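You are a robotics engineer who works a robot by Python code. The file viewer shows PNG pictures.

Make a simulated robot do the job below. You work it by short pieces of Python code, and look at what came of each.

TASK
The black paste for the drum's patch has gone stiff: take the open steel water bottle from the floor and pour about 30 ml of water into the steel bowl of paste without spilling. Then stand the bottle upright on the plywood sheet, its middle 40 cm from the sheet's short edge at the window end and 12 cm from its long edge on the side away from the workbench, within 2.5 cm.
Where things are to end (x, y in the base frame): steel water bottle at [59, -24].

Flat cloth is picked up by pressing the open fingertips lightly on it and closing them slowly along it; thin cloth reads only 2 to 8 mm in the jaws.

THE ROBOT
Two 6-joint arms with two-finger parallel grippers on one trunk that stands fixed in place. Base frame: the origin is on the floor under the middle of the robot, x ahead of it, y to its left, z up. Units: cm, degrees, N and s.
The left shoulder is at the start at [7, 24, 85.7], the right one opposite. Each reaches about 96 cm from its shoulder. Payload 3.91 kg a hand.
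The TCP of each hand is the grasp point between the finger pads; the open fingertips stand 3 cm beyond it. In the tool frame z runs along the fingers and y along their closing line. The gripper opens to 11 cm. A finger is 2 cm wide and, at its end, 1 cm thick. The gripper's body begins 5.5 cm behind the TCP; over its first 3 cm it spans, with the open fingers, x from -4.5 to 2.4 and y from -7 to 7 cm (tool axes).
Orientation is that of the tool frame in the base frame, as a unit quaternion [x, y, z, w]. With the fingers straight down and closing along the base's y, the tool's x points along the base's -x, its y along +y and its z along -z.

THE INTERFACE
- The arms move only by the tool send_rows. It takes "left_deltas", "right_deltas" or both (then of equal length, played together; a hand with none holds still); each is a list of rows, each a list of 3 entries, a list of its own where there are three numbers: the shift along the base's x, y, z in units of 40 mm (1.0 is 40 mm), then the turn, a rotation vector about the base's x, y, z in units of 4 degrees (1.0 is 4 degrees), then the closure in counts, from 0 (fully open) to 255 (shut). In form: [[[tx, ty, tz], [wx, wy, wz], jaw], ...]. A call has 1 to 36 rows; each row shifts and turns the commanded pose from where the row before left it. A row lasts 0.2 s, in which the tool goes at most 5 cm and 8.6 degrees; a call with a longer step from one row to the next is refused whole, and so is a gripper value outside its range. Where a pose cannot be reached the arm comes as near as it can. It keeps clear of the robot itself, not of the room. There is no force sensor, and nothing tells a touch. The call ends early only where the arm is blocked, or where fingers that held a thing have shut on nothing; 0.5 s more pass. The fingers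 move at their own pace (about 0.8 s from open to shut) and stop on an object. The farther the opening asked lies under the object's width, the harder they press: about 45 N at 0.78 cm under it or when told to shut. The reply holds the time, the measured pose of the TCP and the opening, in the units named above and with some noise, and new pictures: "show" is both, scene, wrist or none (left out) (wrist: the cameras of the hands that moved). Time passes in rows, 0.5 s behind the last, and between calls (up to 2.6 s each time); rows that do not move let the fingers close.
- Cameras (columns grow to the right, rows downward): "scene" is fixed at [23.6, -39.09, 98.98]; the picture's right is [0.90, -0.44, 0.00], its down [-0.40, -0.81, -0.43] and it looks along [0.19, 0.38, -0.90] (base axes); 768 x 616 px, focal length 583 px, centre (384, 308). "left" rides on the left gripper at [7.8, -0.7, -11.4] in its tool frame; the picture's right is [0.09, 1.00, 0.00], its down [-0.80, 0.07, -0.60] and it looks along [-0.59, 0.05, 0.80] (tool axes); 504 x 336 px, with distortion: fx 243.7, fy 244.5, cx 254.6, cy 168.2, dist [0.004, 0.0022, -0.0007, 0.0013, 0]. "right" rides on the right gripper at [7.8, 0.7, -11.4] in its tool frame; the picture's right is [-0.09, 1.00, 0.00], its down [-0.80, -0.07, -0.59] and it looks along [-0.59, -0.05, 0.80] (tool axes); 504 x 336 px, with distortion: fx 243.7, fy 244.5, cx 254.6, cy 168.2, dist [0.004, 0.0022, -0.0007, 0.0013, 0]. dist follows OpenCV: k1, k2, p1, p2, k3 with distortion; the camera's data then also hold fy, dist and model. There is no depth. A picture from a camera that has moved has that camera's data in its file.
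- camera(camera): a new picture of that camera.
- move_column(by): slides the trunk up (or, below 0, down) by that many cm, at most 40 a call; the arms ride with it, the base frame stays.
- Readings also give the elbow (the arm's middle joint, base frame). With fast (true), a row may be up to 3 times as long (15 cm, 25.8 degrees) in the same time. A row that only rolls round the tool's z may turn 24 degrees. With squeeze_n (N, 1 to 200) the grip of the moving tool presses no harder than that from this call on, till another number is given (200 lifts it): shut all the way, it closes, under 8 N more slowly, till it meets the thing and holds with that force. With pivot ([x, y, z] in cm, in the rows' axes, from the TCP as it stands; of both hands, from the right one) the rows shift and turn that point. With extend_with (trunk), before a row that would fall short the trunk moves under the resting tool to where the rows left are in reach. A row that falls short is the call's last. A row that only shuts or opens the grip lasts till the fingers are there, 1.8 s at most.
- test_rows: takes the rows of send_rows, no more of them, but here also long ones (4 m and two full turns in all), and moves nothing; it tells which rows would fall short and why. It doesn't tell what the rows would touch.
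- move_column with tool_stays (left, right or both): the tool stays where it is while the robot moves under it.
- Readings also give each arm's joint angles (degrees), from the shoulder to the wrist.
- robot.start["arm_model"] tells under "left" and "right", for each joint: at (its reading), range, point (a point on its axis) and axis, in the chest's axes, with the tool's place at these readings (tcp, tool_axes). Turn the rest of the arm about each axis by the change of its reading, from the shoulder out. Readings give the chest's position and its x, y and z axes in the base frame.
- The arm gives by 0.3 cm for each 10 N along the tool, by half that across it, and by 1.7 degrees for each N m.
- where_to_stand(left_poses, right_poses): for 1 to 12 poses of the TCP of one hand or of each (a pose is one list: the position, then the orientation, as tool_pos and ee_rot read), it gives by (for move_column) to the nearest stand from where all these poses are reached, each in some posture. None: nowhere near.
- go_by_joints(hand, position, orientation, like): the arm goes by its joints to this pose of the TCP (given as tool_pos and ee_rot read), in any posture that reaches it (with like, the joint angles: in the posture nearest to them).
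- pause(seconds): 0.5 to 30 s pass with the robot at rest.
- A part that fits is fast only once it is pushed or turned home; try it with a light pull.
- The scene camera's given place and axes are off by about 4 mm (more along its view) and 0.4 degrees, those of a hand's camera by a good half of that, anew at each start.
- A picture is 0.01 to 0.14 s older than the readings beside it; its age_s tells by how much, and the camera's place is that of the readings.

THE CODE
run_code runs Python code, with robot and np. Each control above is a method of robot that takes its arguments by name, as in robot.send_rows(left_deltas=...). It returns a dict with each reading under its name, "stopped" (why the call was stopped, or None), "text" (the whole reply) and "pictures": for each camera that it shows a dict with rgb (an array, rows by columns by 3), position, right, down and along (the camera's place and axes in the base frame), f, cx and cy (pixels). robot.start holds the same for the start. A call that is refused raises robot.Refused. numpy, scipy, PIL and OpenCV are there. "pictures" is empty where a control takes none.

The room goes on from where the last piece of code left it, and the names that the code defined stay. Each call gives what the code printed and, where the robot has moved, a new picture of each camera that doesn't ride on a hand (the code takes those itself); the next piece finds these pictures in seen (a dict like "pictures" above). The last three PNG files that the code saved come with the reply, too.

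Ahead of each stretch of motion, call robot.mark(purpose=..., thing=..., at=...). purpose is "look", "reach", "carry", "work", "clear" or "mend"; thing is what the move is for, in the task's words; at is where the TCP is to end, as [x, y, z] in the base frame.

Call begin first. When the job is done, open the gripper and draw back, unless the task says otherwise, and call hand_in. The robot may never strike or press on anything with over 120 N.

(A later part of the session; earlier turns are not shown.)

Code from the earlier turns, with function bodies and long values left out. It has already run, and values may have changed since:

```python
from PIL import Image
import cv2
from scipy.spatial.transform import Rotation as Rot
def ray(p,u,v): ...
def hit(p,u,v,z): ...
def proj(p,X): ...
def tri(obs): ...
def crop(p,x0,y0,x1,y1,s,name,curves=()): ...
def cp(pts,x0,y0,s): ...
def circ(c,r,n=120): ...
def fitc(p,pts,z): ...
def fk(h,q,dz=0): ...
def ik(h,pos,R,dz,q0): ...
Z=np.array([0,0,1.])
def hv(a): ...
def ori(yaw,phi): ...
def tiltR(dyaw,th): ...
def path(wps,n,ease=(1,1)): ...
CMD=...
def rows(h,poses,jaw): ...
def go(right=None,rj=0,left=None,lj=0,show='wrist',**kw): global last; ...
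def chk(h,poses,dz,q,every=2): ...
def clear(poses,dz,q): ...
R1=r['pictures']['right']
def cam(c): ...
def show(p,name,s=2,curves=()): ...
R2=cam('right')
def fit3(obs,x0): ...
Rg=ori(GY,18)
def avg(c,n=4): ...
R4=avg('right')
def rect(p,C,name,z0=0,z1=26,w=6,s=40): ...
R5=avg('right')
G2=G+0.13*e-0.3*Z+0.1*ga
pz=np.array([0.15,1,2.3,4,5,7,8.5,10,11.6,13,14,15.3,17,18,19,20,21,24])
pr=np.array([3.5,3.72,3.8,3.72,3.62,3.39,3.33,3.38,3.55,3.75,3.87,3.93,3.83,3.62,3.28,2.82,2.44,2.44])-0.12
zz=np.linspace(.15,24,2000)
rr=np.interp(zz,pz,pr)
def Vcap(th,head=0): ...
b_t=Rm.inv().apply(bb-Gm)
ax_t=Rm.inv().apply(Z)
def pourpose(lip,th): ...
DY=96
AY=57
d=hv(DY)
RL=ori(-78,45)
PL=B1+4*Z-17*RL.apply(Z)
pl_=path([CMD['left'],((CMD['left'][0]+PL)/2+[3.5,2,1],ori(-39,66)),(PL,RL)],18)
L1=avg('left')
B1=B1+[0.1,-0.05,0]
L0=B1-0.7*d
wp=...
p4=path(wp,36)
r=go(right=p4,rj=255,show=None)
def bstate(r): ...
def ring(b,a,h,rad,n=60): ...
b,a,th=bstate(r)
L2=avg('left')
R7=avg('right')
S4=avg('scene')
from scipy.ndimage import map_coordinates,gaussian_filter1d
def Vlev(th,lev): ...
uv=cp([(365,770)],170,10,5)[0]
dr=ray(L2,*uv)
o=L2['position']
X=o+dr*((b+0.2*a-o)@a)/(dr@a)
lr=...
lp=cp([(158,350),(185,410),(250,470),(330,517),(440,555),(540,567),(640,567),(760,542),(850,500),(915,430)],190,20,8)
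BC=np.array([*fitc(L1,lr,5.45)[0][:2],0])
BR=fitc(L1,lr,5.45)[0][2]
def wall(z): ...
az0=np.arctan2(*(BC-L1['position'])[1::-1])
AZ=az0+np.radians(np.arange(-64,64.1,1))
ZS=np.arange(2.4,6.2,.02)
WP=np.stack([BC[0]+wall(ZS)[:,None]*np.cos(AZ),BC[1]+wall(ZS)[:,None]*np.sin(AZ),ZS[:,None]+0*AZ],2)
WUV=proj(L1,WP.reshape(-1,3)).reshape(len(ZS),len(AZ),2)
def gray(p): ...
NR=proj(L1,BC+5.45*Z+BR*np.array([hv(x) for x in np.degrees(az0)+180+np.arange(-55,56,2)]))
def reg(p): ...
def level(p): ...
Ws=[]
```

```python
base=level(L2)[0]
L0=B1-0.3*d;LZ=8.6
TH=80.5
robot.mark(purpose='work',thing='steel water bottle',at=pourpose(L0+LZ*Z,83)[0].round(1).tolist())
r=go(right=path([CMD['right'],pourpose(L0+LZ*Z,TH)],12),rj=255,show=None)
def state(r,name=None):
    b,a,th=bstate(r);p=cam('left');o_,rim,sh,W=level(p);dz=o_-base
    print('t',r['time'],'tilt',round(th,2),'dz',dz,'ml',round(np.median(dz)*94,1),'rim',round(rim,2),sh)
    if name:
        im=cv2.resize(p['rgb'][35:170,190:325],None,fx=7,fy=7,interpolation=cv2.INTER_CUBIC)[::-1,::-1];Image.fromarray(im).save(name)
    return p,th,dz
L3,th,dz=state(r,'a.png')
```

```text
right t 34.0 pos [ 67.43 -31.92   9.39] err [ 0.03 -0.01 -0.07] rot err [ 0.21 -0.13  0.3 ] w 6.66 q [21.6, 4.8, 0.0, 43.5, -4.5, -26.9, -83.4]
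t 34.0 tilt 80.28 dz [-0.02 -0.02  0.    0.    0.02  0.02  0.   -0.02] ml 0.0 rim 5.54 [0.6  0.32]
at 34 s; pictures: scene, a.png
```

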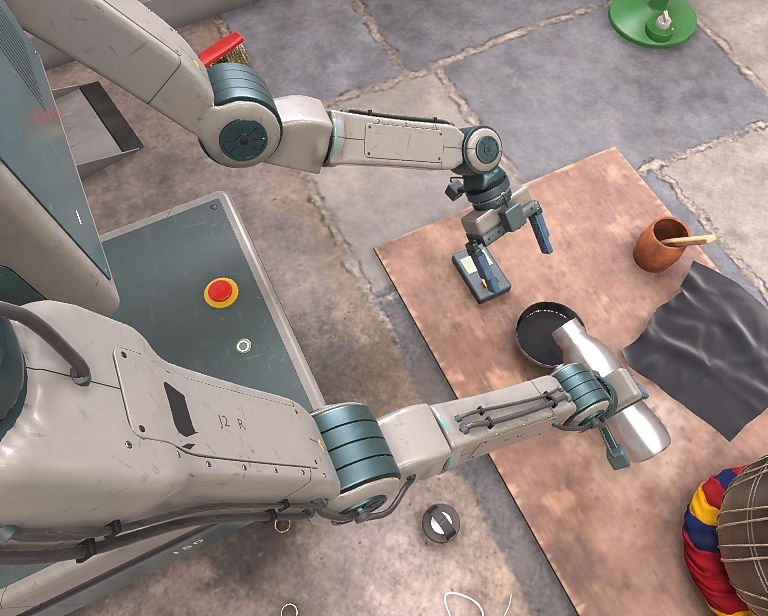

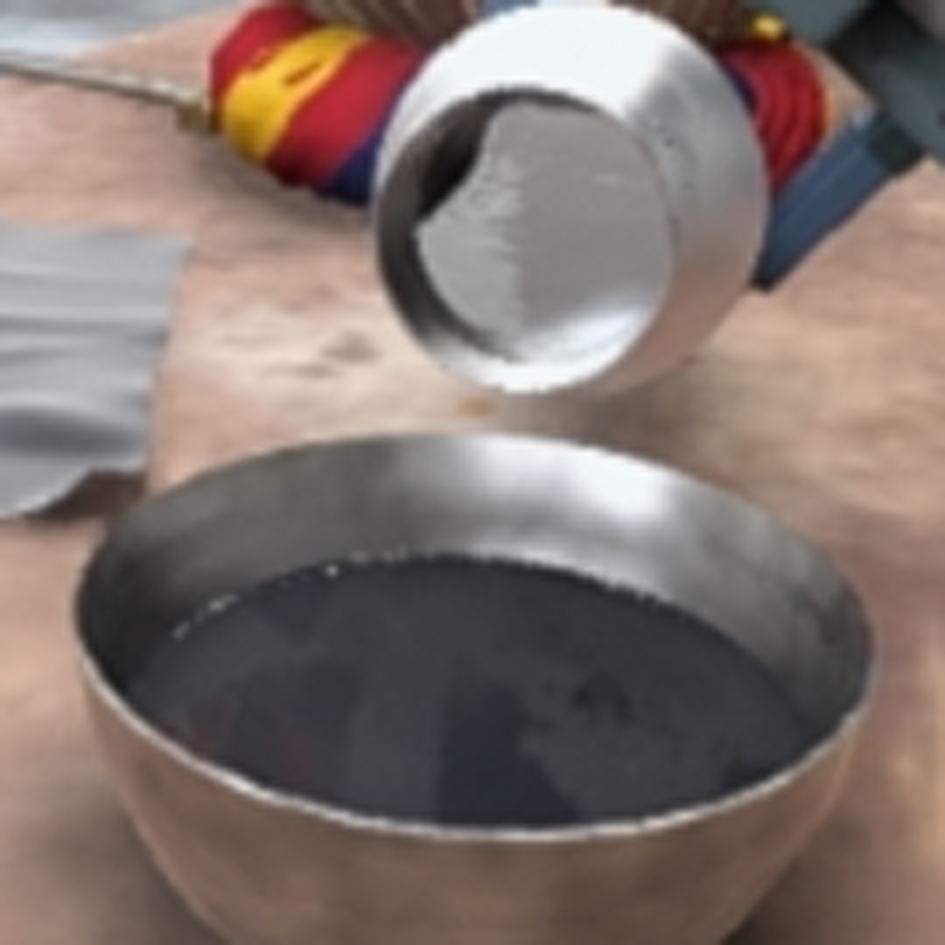

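```python
def tilt(to,n):
    global TH
    ps=[pourpose(L0+LZ*Z,t) for t in np.linspace(TH,to,n+1)[1:]];TH=to
    return go(right=ps,rj=255,show=None)
r=tilt(82.5,5)
L4,th,dz=state(r,'a.png')
r=robot.pause(seconds=0.6)
L5,th,dz=state(r,'b.png')
```

```text
right t 36.3 pos [ 67.32 -31.85  10.01] err [-0.08  0.02  0.02] rot err [ 0.5  -0.05  0.23] w 6.66 q [20.9, 4.4, 0.0, 45.3, -8.2, -27.9, -81.4]
t 36.3 tilt 81.99 dz [-0.02  0.    0.02  0.02  0.    0.    0.    0.  ] ml 0.0 rim 5.54 [0.6  0.32]
t 37.3 tilt 82.17 dz [-0.02  0.    0.02  0.02  0.    0.02  0.02 -0.02] ml 0.9 rim 5.54 [0.6  0.28]
at 37 s; pictures: scene, a.png, b.png
```

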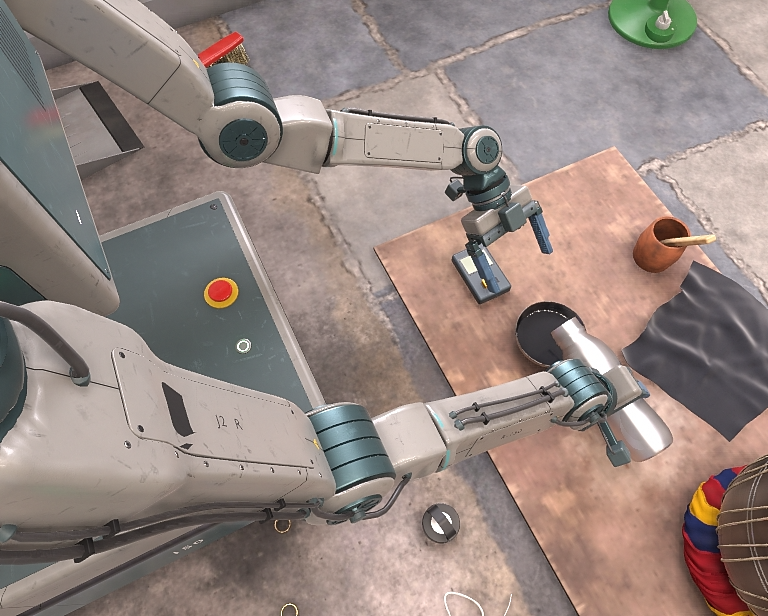

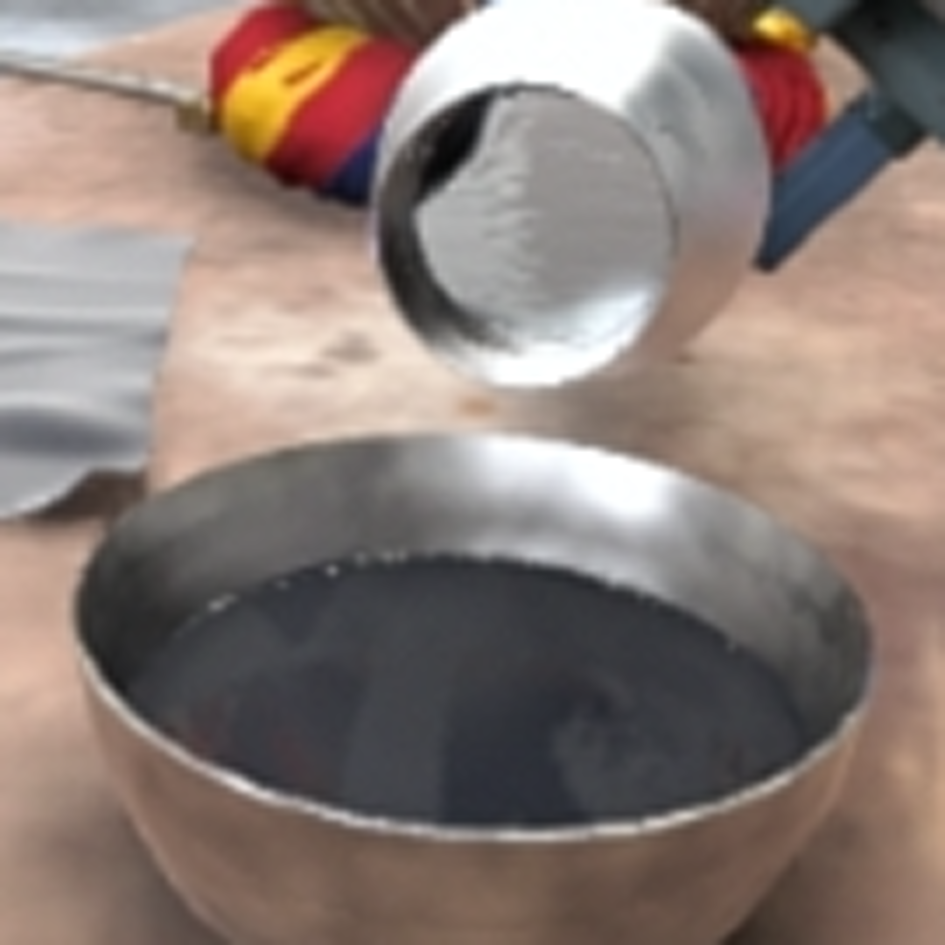

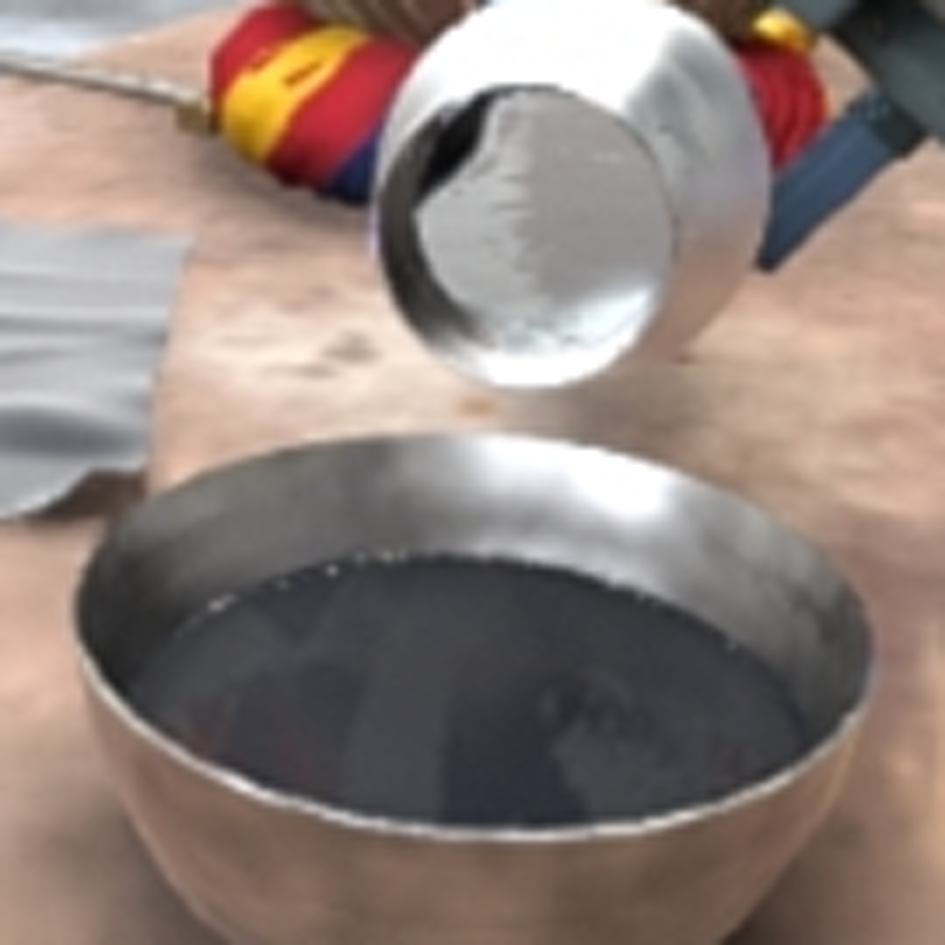

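```python
def stream(p):
    g=gray(p);g0=gray(L5);k=np.median(g[60:112,215:290]/g0[60:112,215:290])
    D=np.abs(g/k-g0)[np.r_[72:88,93:112],238:262]
    return np.median(D.max(1)).round(1)
print(stream(L4),stream(L3))
for i in range(4):
    r=tilt(TH+0.6,3)
    p,th,dz=state(r,'a.png');s=stream(p);print('stream',s)
    if s>14 or np.median(dz)*94>3: break
```

```text
2.5 10.7
right t 38.6 pos [ 67.5  -31.82  10.14] err [ 0.1   0.03 -0.01] rot err [0.33 0.1  0.21] w 6.66 q [20.7, 4.2, 0.0, 45.9, -9.5, -28.2, -80.6]
t 38.6 tilt 82.74 dz [-0.02  0.    0.02  0.02  0.04  0.1   0.02  0.02] ml 1.9 rim 5.54 [0.6  0.24]
stream 4.8
right t 39.6 pos [ 67.54 -31.67  10.17] err [ 0.14  0.17 -0.14] rot err [0.28 0.12 0.33] w 6.66 q [20.7, 4.1, 0.0, 46.1, -10.9, -28.3, -79.9]
t 39.6 tilt 83.39 dz [-0.02  0.    0.02  0.02 -0.02  0.    0.    0.  ] ml 0.0 rim 5.54 [0.6  0.32]
stream 4.9
right t 41.0 pos [ 67.32 -31.65  10.3 ] err [-0.07  0.17 -0.17] rot err [0.2  0.01 0.28] w 6.66 q [20.3, 3.9, 0.0, 47.0, -12.1, -28.9, -79.2]
t 41.0 tilt 84.08 dz [0.   0.02 0.06 0.04 0.04 0.18 0.02 0.12] ml 3.8 rim 5.54 [0.6  0.28]
stream 40.3
at 41 s; pictures: scene, a.png
```

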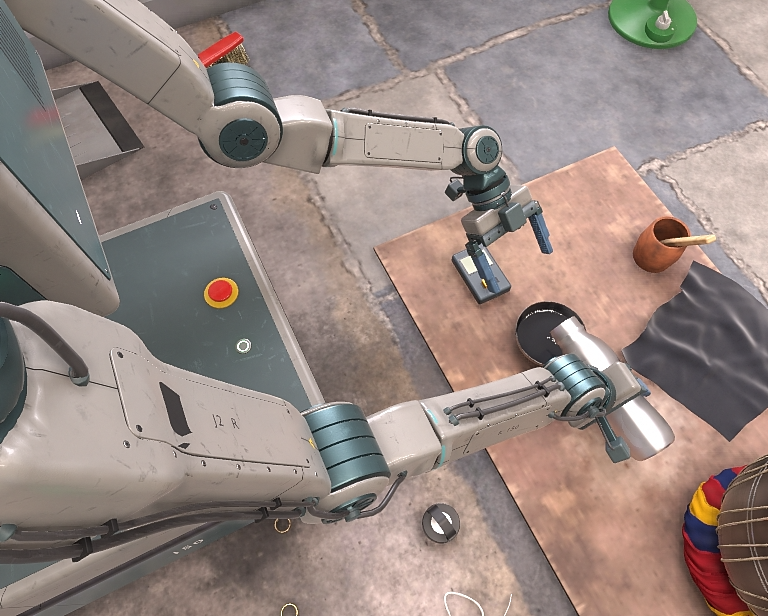

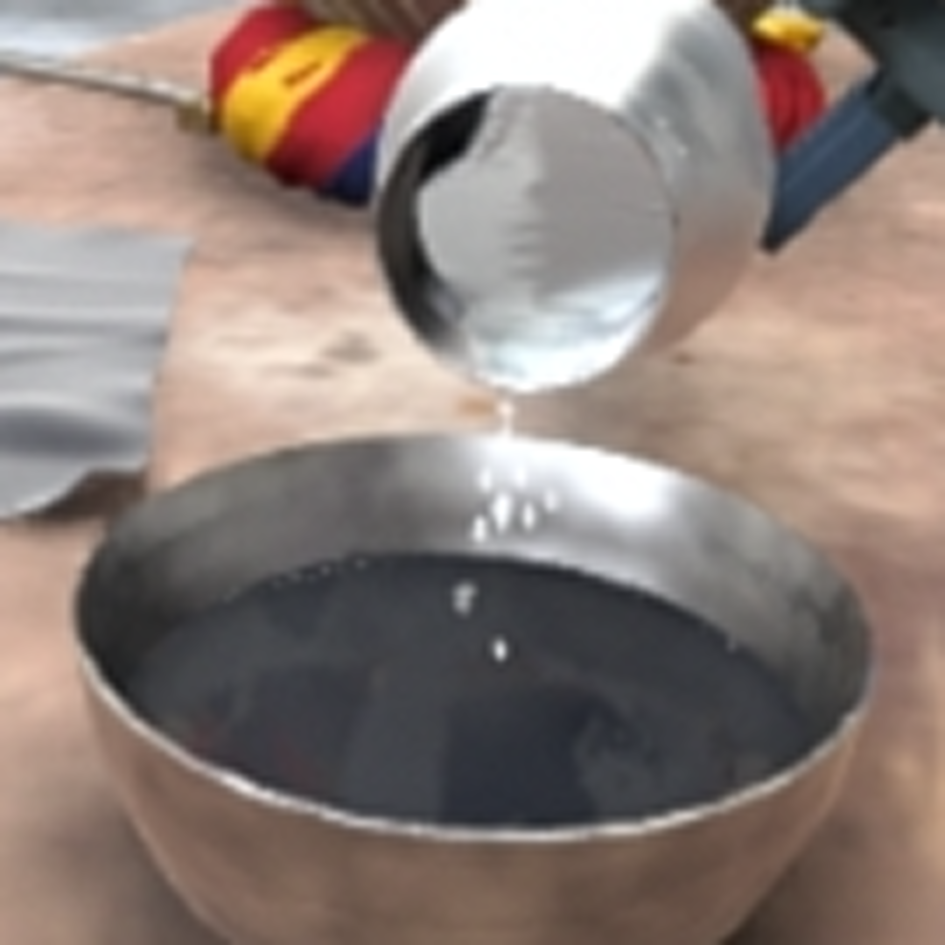

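```python
def ml(dz): return np.sort(dz[[0,1,2,3,4,6]])[1:-1].mean()*94
log=[]
def read():
    r=robot.camera(camera='left');p=r['pictures']['left'];dz=level(p)[0]-base
    t=r.get('time',None);log.append((t,ml(dz),p));print('t',t,'dz',dz,'ml',round(ml(dz),1),'stream',stream(p));return ml(dz)
v=read();tprev=None;hist=[];rate=(v-3)/2.6
for i in range(18):
    if v+max(rate,0)*0.9>=30: break
    if rate<2.0 and TH<85.7: r=tilt(TH+0.3,2)
    else: r=robot.pause(seconds=0.5)
    vn=read();hist.append((r['time'],vn));print('   time',r['time'],'tilt',round(bstate(r)[2],2))
    rate=(vn-v)/0.9 if len(hist)<3 else (hist[-1][1]-hist[-3][1])/(hist[-1][0]-hist[-3][0])
    v=vn
ps=[pourpose(L0+(LZ+h)*Z,TH-x) for x,h in ((1.5,0),(3.8,.15),(6,.6),(7.6,1.1),(8.4,1.4))]
r=go(right=ps,rj=255,show=None);THmax=TH;TH-=8.4
L6,th,dz=state(r,'a.png');print(ml(dz))
ims=[x[2]['rgb'][45:150,195:320][::-1,::-1] for x in log];ims+=[ims[0]*0]*(-len(ims)%4)
M=np.vstack([np.hstack(ims[i:i+4]) for i in range(0,len(ims),4)]);Image.fromarray(cv2.resize(M,None,fx=3,fy=3,interpolation=cv2.INTER_CUBIC)).save('b.png')
Image.fromarray(np.clip(np.hstack([level(p)[3][::-1] for p in (L2,L6,L3)]),0,255).astype(np.uint8)).resize((1161,760)).save('c.png')
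```

```text
t None dz [0.08 0.12 0.14 0.12 0.16 0.26 0.14 0.26] ml 12.2 stream 27.6
t None dz [0.1  0.16 0.16 0.14 0.16 0.28 0.16 0.3 ] ml 14.6 stream 7.1
   time 44.3 tilt 84.08
t None dz [0.12 0.16 0.18 0.18 0.18 0.3  0.16 0.26] ml 16.0 stream 15.3
   time 44.9 tilt 84.08
right t 45.7 pos [ 67.48 -31.75  10.44] err [ 0.09  0.06 -0.11] rot err [0.5  0.04 0.28] w 6.66 q [20.3, 3.9, 0.0, 47.1, -12.2, -29.0, -79.2]
t None dz [0.14 0.16 0.2  0.18 0.18 0.3  0.18 0.34] ml 16.5 stream 7.0
   time 45.7 tilt 84.08
right t 46.5 pos [ 67.47 -31.57  10.65] err [0.08 0.23 0.02] rot err [0.17 0.   0.33] w 6.66 q [20.4, 3.7, 0.0, 47.1, -13.5, -29.0, -78.5]
t None dz [0.14 0.16 0.2  0.2  0.2  0.3  0.18 0.34] ml 17.4 stream 28.5
   time 46.5 tilt 84.71
right t 47.2 pos [ 67.37 -31.71  10.67] err [-0.02  0.08 -0.04] rot err [0.47 0.03 0.33] w 6.66 q [20.2, 3.7, 0.0, 47.6, -13.5, -29.3, -78.6]
t None dz [0.2  0.22 0.26 0.24 0.28 0.34 0.24 0.4 ] ml 22.6 stream 60.2
   time 47.2 tilt 84.71
t None dz [0.24 0.24 0.3  0.28 0.3  0.4  0.3  0.46] ml 26.3 stream 49.7
   time 47.8 tilt 84.71
right t 49.2 pos [ 67.35 -31.77   9.82] err [-0.06  0.16 -0.06] rot err [ 0.17 -0.    0.24] w 6.66 q [21.1, 5.5, 0.0, 45.2, 3.0, -28.6, -87.6]
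t 49.2 tilt 76.61 dz [0.28 0.3  0.34 0.32 0.34 0.44 0.24 0.48] ml 31.0 rim 5.54 [0.6  0.28]
29.140000000000025
at 49 s; pictures: scene, a.png, b.png, c.png
```

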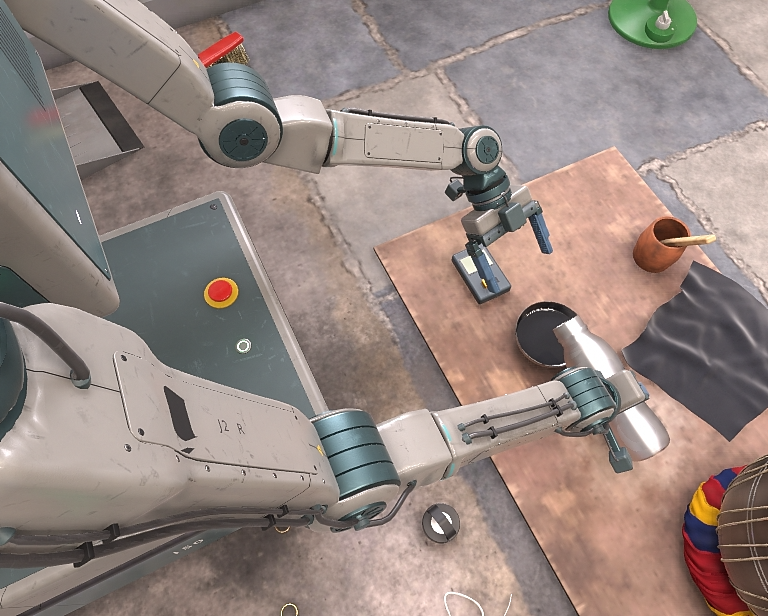

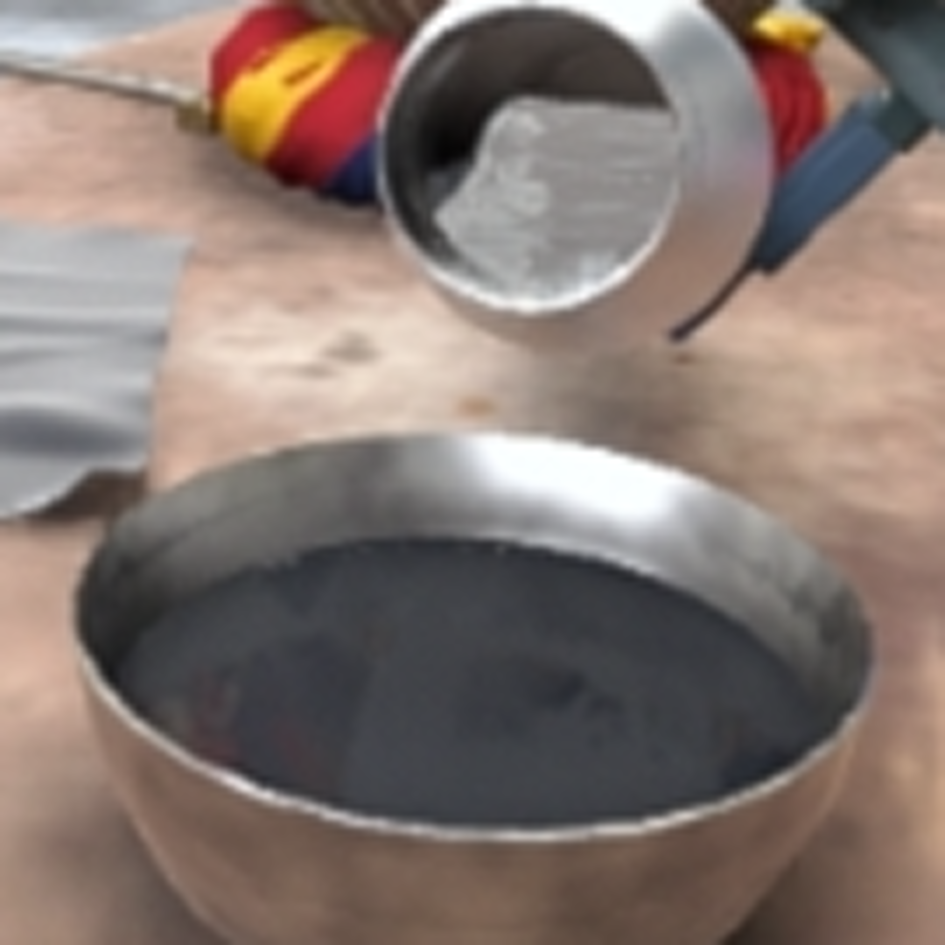

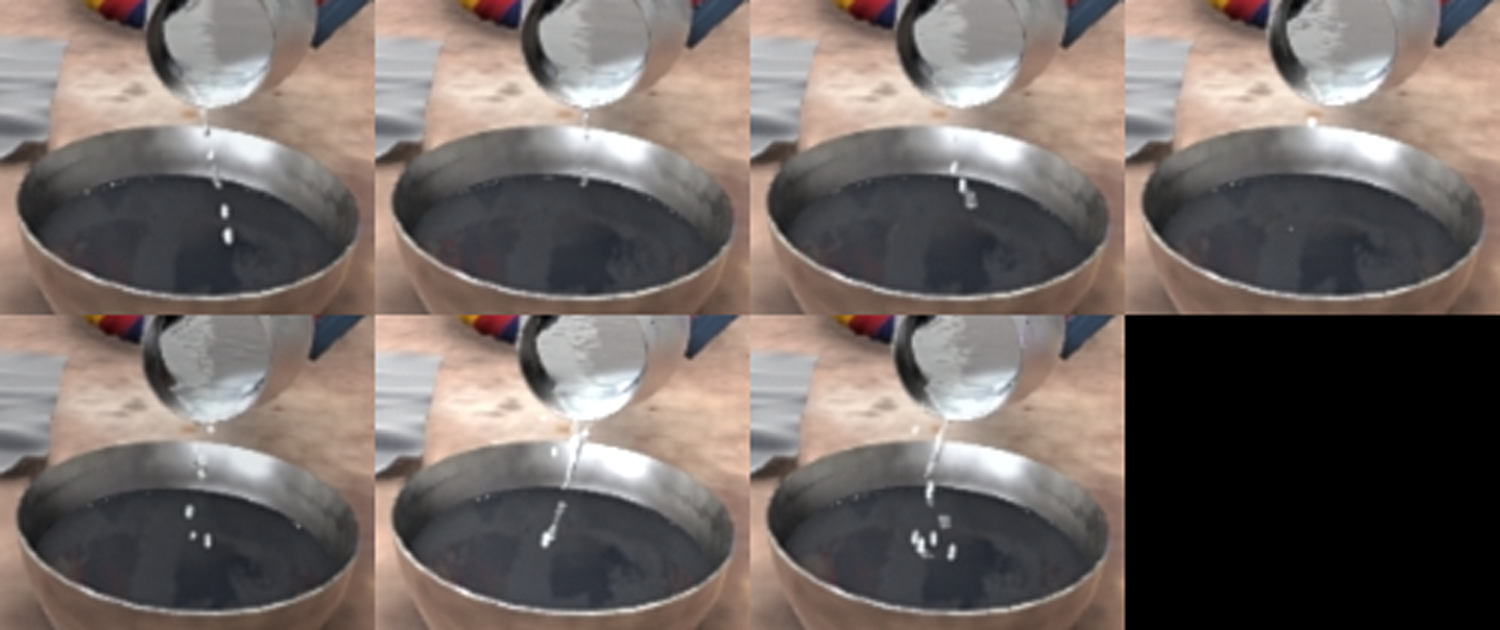

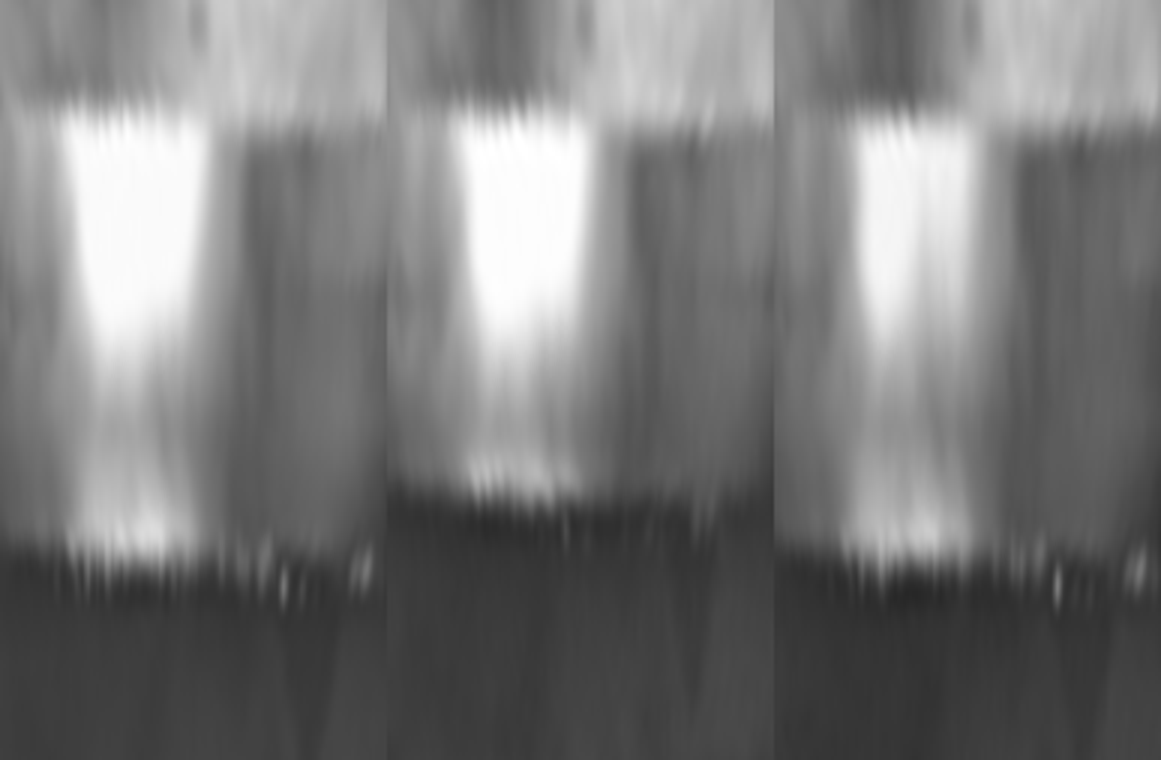

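```python
Lx=cam('left');print('ml now',ml(level(Lx)[0]-base))
print('spot',tri([(R1,94,33.5),(R2,82.5,93.5),(L2,256.5,111.3)]))
ln=lambda z:np.array([[47.2,y,z] for y in np.arange(-30,15.6,1)])
crop(R5,0,25,180,85,7,'a.png',[ln(0),ln(0.9)])
crop(R4,130,0,220,50,12,'b.png',[ln(0),ln(0.9)])
T=np.array([59.05,-24.45,0])
def bpose(b,th,ay=AY):
    R=tiltR(DY,th)*ori(ay,18);return (np.array(b)-R.apply(b_t),R)
p,R=CMD['right'];print(p+R.apply(b_t))
p5=path([CMD['right'],bpose([66.5,-37.5,7],52),bpose([61,-31,6.5],20),bpose(T+[-.5,-1.2,4],2),bpose(T+[0,0,1.8],0)],24)
rimp=circ(B1+5.45*Z,6.15)
for p,R in p5:
    b=p+R.apply(b_t);a=R.apply(ax_t);h=np.clip((rimp-b)@a,0,24)
    print(b,round(np.degrees(np.arccos(a[2])),1),'gap',(np.linalg.norm(rimp-b-h[:,None]*a,axis=1)-np.interp(h,pz,pr+.12)).min().round(1),'low',ring(b,a,0,3.7)[:,2].min().round(1))
print(robot.test_rows(right_deltas=rows('right',p5,255))['text'])
```

```text
ml now 26.790000000000024
spot (array([ 71.44, -34.32,   0.87]), [np.float64(0.167280421763481), np.float64(0.09254662894061366), np.float64(0.135865606202169)])
[ 69.1  -40.44   6.85]
[ 69.08 -40.42   6.85] 76.6 gap 1.8 low 3.3
[ 69.   -40.35   6.85] 75.7 gap 2.0 low 3.3
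[ 68.84 -40.19   6.87] 74.0 gap 2.4 low 3.3
[ 68.6  -39.95   6.89] 71.4 gap 3.1 low 3.4
[ 68.27 -39.59   6.92] 67.9 gap 3.9 low 3.5
[ 67.86 -39.13   6.95] 63.9 gap 4.8 low 3.6
[ 67.4  -38.57   6.98] 59.4 gap 5.8 low 3.8
[ 66.88 -37.95   7.  ] 55.0 gap 6.6 low 4.0
[ 66.32 -37.29   6.99] 50.6 gap 7.2 low 4.1
[ 65.71 -36.57   6.96] 46.3 gap 7.5 low 4.3
[ 65.04 -35.8    6.9 ] 42.1 gap 7.6 low 4.4
[ 64.32 -34.97   6.81] 37.8 gap 7.4 low 4.5
[ 63.54 -34.06   6.72] 33.4 gap 7.1 low 4.7
[ 62.69 -33.07   6.62] 28.8 gap 6.6 low 4.8
[ 61.79 -31.97   6.54] 24.1 gap 6.1 low 5.0
[ 60.81 -30.76   6.49] 19.0 gap 5.5 low 5.3
[ 59.82 -29.45   6.42] 13.8 gap 4.9 low 5.5
[ 59.01 -28.11   6.12] 8.9 gap 4.3 low 5.6
[ 58.56 -26.89   5.42] 5.0 gap 3.5 low 5.1
[ 58.51 -25.9    4.36] 2.5 gap 2.6 low 4.2
[ 58.7  -25.18   3.21] 1.1 gap 1.8 low 3.1
[ 58.91 -24.72   2.33] 0.4 gap 1.4 low 2.3
[ 59.03 -24.5    1.89] 0.1 gap 1.2 low 1.9
[ 59.05 -24.45   1.8 ] 0.1 gap 1.1 low 1.8
every row is in reach
at 50 s; pictures: scene, a.png, b.png
```

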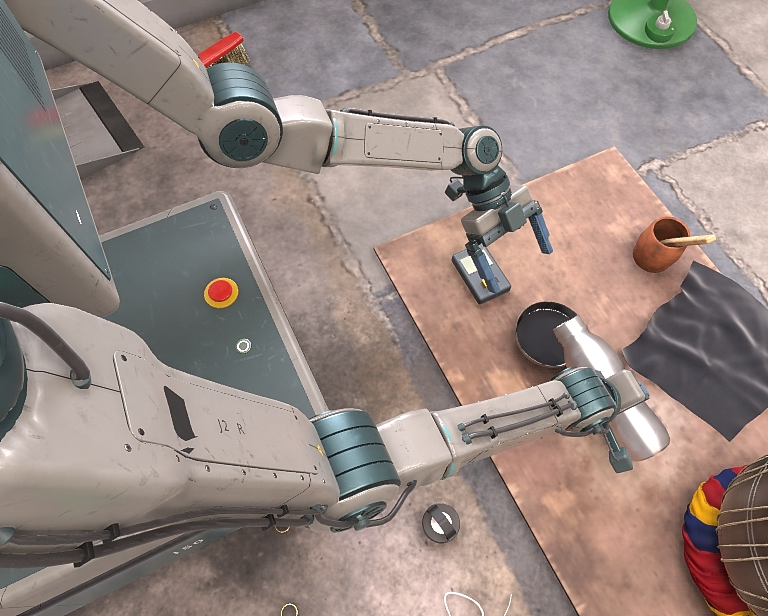

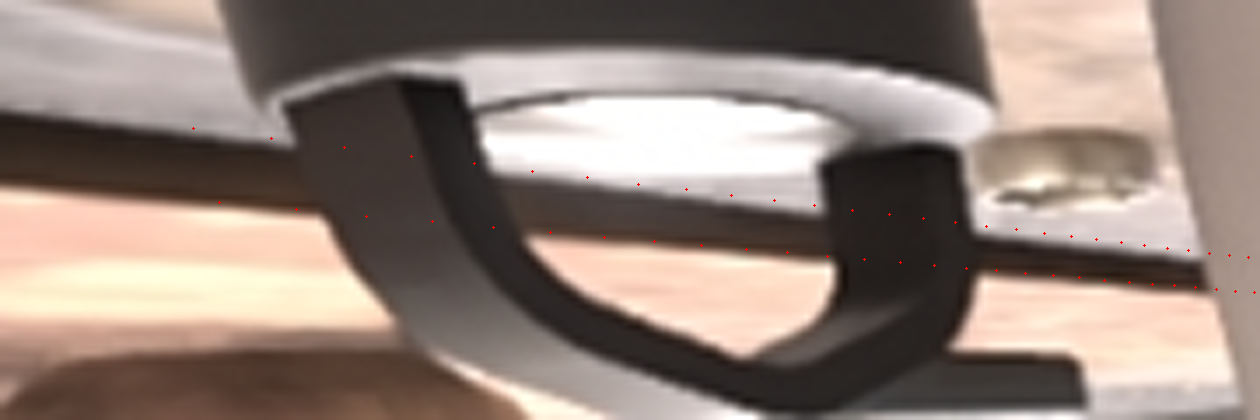

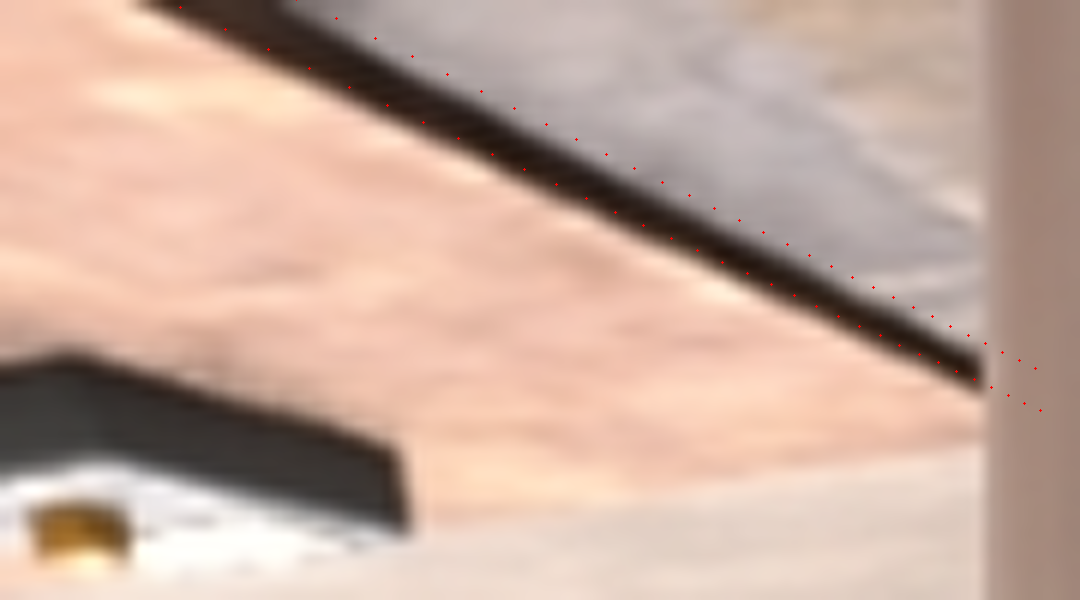

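```python
Lx=avg('left')
def edge(p):
    W=level(p)[3];out=[]
    for j in range(W.shape[1]):
        f=W[:,j];lo=np.percentile(f[(ZS>2.7)&(ZS<3.7)],15);i=np.searchsorted(ZS,4.2)
        for it in range(2):
            hi=f[min(i+12,len(f)-1)] if it else f[i];thr=(lo+hi)/2;i=np.searchsorted(ZS,4.2)
            while i>0 and f[i]>thr:i-=1
        out.append(ZS[i]+.02*(thr-f[i])/(f[i+1]-f[i]+1e-6))
    return np.array(out)
for p0 in (L2,L3):
  for p in (L6,Lx):
    D=edge(p)-edge(p0);print([round(np.median(D[k*16:k*16+16]),2) for k in range(8)],np.median(D).round(3),(np.median(D)*np.pi*5.47**2).round(1))
print(level(Lx)[0]-base,level(Lx)[1:3])
Image.fromarray(np.clip(np.hstack([level(p)[3][::-1] for p in (L2,Lx,L6)]),0,255).astype(np.uint8)).resize((1161,760)).save('c.png')
```

```text
[np.float64(0.3), np.float64(0.3), np.float64(0.32), np.float64(0.3), np.float64(0.32), np.float64(0.4), np.float64(0.26), np.float64(0.17)] 0.303 28.5
[np.float64(0.29), np.float64(0.29), np.float64(0.28), np.float64(0.28), np.float64(0.29), np.float64(0.27), np.float64(0.31), np.float64(0.21)] 0.282 26.5
[np.float64(0.31), np.float64(0.32), np.float64(0.33), np.float64(0.3), np.float64(0.31), np.float64(0.38), np.float64(0.26), np.float64(0.14)] 0.306 28.7
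[np.float64(0.3), np.float64(0.3), np.float64(0.29), np.float64(0.28), np.float64(0.28), np.float64(0.26), np.float64(0.3), np.float64(0.18)] 0.283 26.6
[0.28 0.26 0.28 0.3  0.3  0.34 0.28 0.28] (np.float64(5.540000000000003), array([0.5 , 0.28]))
at 50 s; pictures: c.png
```

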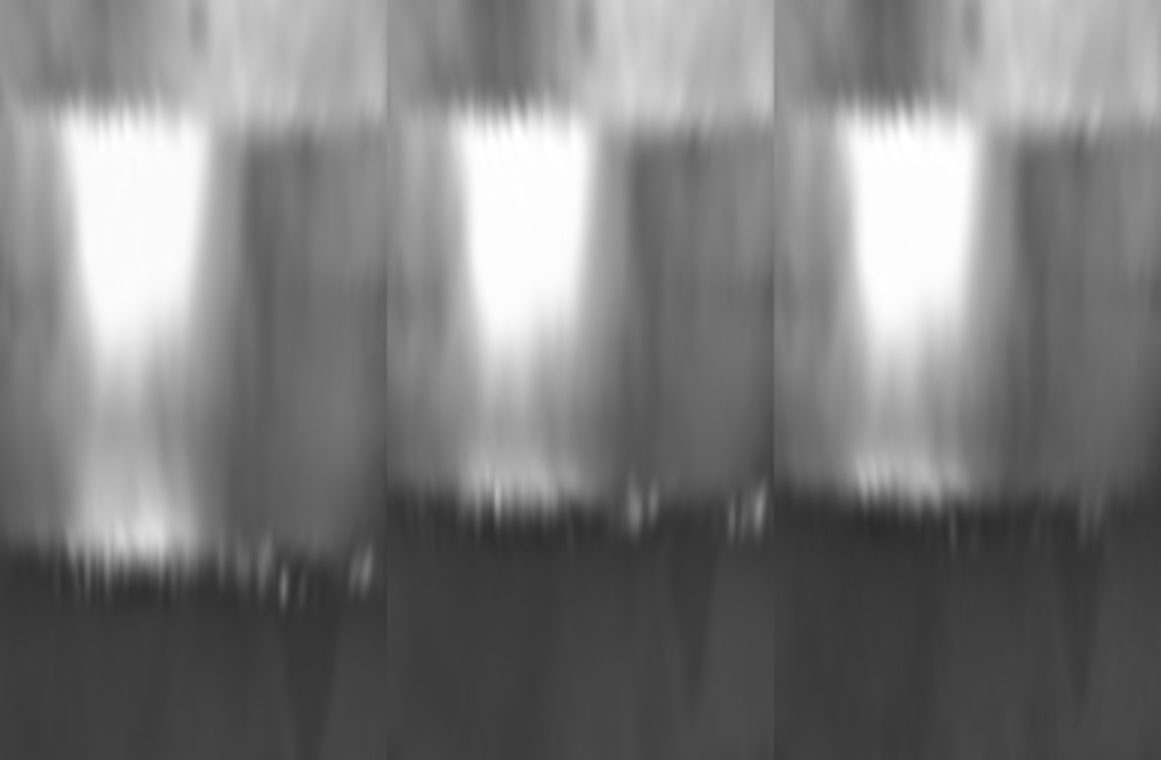

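```python
p5=path([CMD['right'],bpose([66.5,-37.5,7],52),bpose([61,-31,6.5],20),bpose(T+[-.5,-1.2,4],2),bpose(T+[0,0,1.6],0)],24)[:-1]+[bpose(T+[0,0,z],0) for z in (1.35,1.1,0.92,0.8,0.75)]
robot.mark(purpose='carry',thing='steel water bottle',at=p5[-1][0].round(1).tolist())
r=go(right=p5,rj=255,show=None)
b,a,th=bstate(r);print(b,a,th)
L7=avg('left');R8=avg('right')
crop(L7,130,10,340,200,5,'a.png',[ring(b,a,0,3.6),ring(b,a,8.5,3.33)]);show(R8,'b.png')
print(ml(level(L7)[0]-base))
```

```text
right t 56.0 pos [ 58.44 -25.5   10.07] err [0.08 0.01 0.22] rot err [ 0.24 -0.2  -0.09] w 6.66 q [26.9, 12.5, 0.0, 13.8, 105.3, -67.1, -135.0]
[ 59.16 -24.41   0.98] [-0. -0.  1.] 0.3772970409873631
30.080000000000027
at 56 s; pictures: scene, a.png, b.png
```

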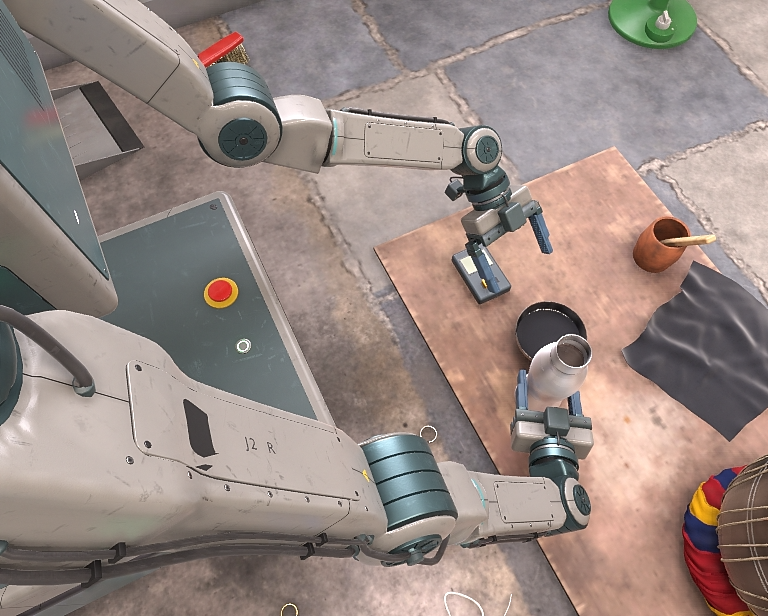

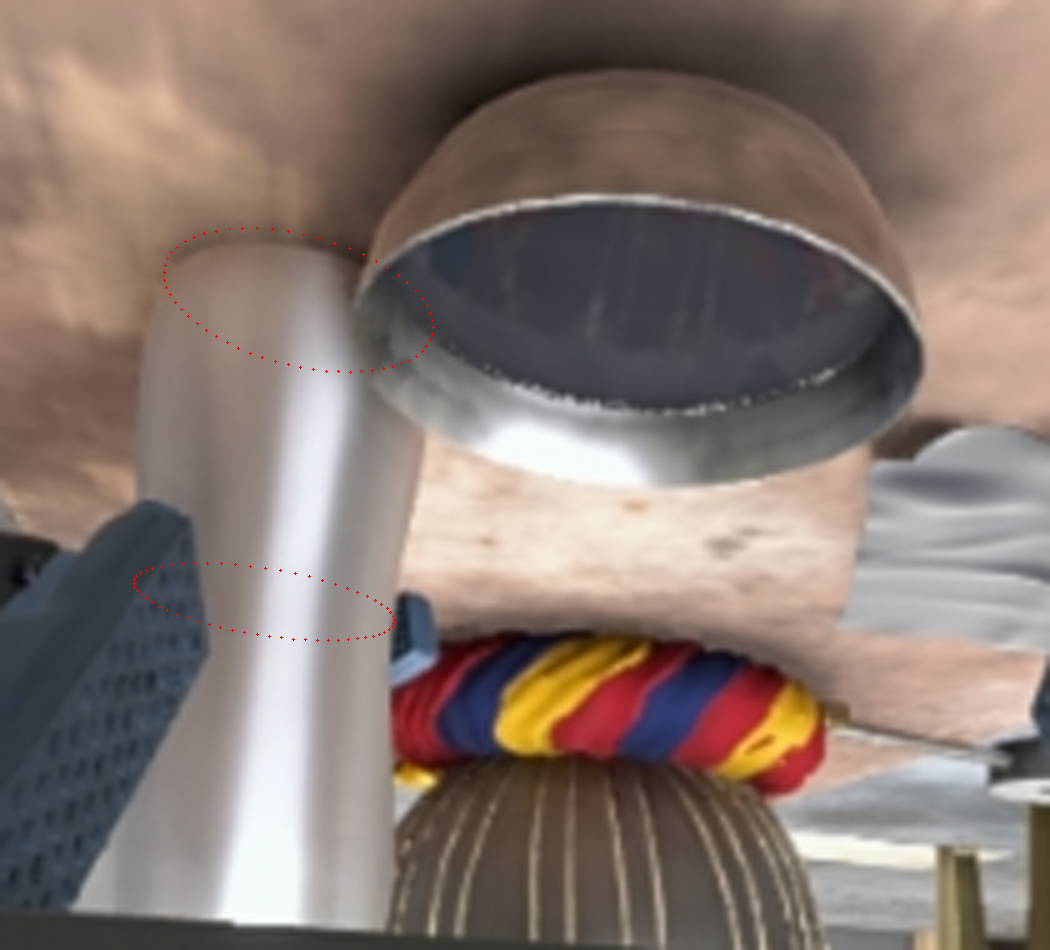

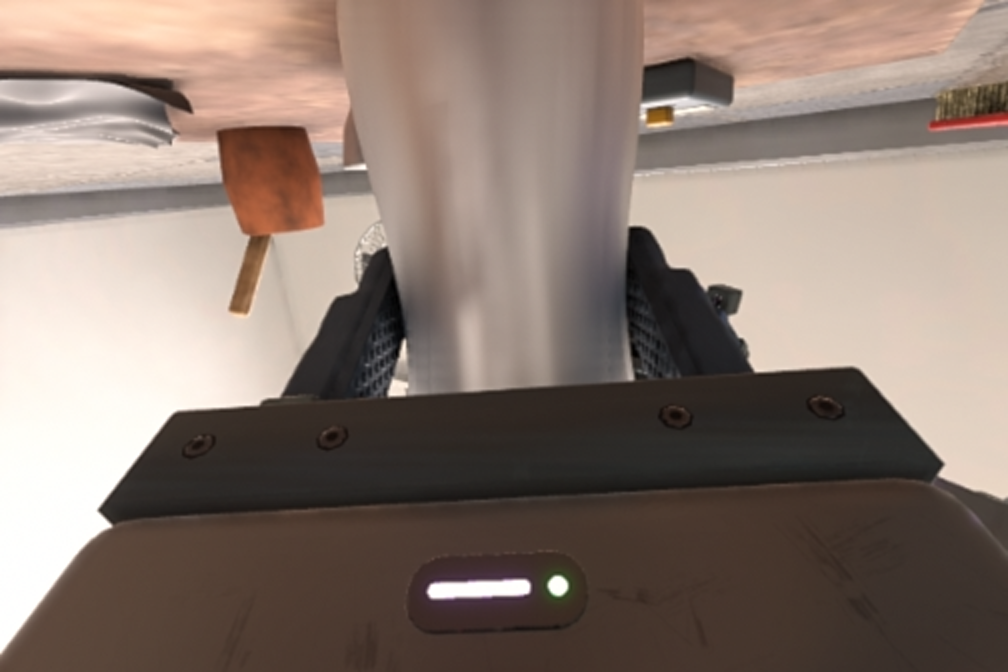

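```python
p,R=CMD['right'];aa=hv(AY)
pr_=[(p,R)]*4+path([(p,R),(p-7.5*aa+3.5*Z,R),(p-14*aa+13*Z,ori(AY,26))],12)
pL,RLc=CMD['left']
pl2=[(pL,RLc)]*4+path([(pL,RLc),(pL+[-4,12,10],ori(-70,50))],12)
jw=[100,70,30,0]+[0]*12
t=robot.test_rows(right_deltas=rows('right',pr_,jw),left_deltas=rows('left',pl2,0))['text'];print(t)
if t.startswith('every'):
    robot.mark(purpose='clear',thing='steel water bottle',at=pr_[-1][0].round(1).tolist())
    r=go(right=pr_,rj=jw,left=pl2,lj=0,show=None)
    R9=cam('right');L9=cam('left');S9=avg('scene')
    Tt=np.array([59.2,-24.4,0.9])
    show(L9,'a.png',2,[circ(Tt+2.3*Z,3.8),circ(B1+5.45*Z,6.1)]);show(R9,'b.png',2,[circ(Tt+15.3*Z,3.93),circ(Tt+23.8*Z,2.44)])
    crop(S9,460,270,680,480,5,'c.png')
```

```text
every row is in reach
right t 60.3 pos [ 50.79 -37.22  22.7 ] err [ 0.05  0.03 -0.15] rot err [ 0.07 -0.01 -0.04] w 10.96 q [-1.6, 30.6, 0.0, 72.3, 101.3, -61.7, -96.1]
left t 60.3 pos [59.97  7.22 26.03] err [ 0.03 -0.23  0.01] rot err [ 0.13  0.08 -0.09] w 11.0 q [15.4, -5.9, 0.0, 79.2, 31.8, -80.2, -70.8]
at 60 s; pictures: scene, a.png, b.png, c.png
```

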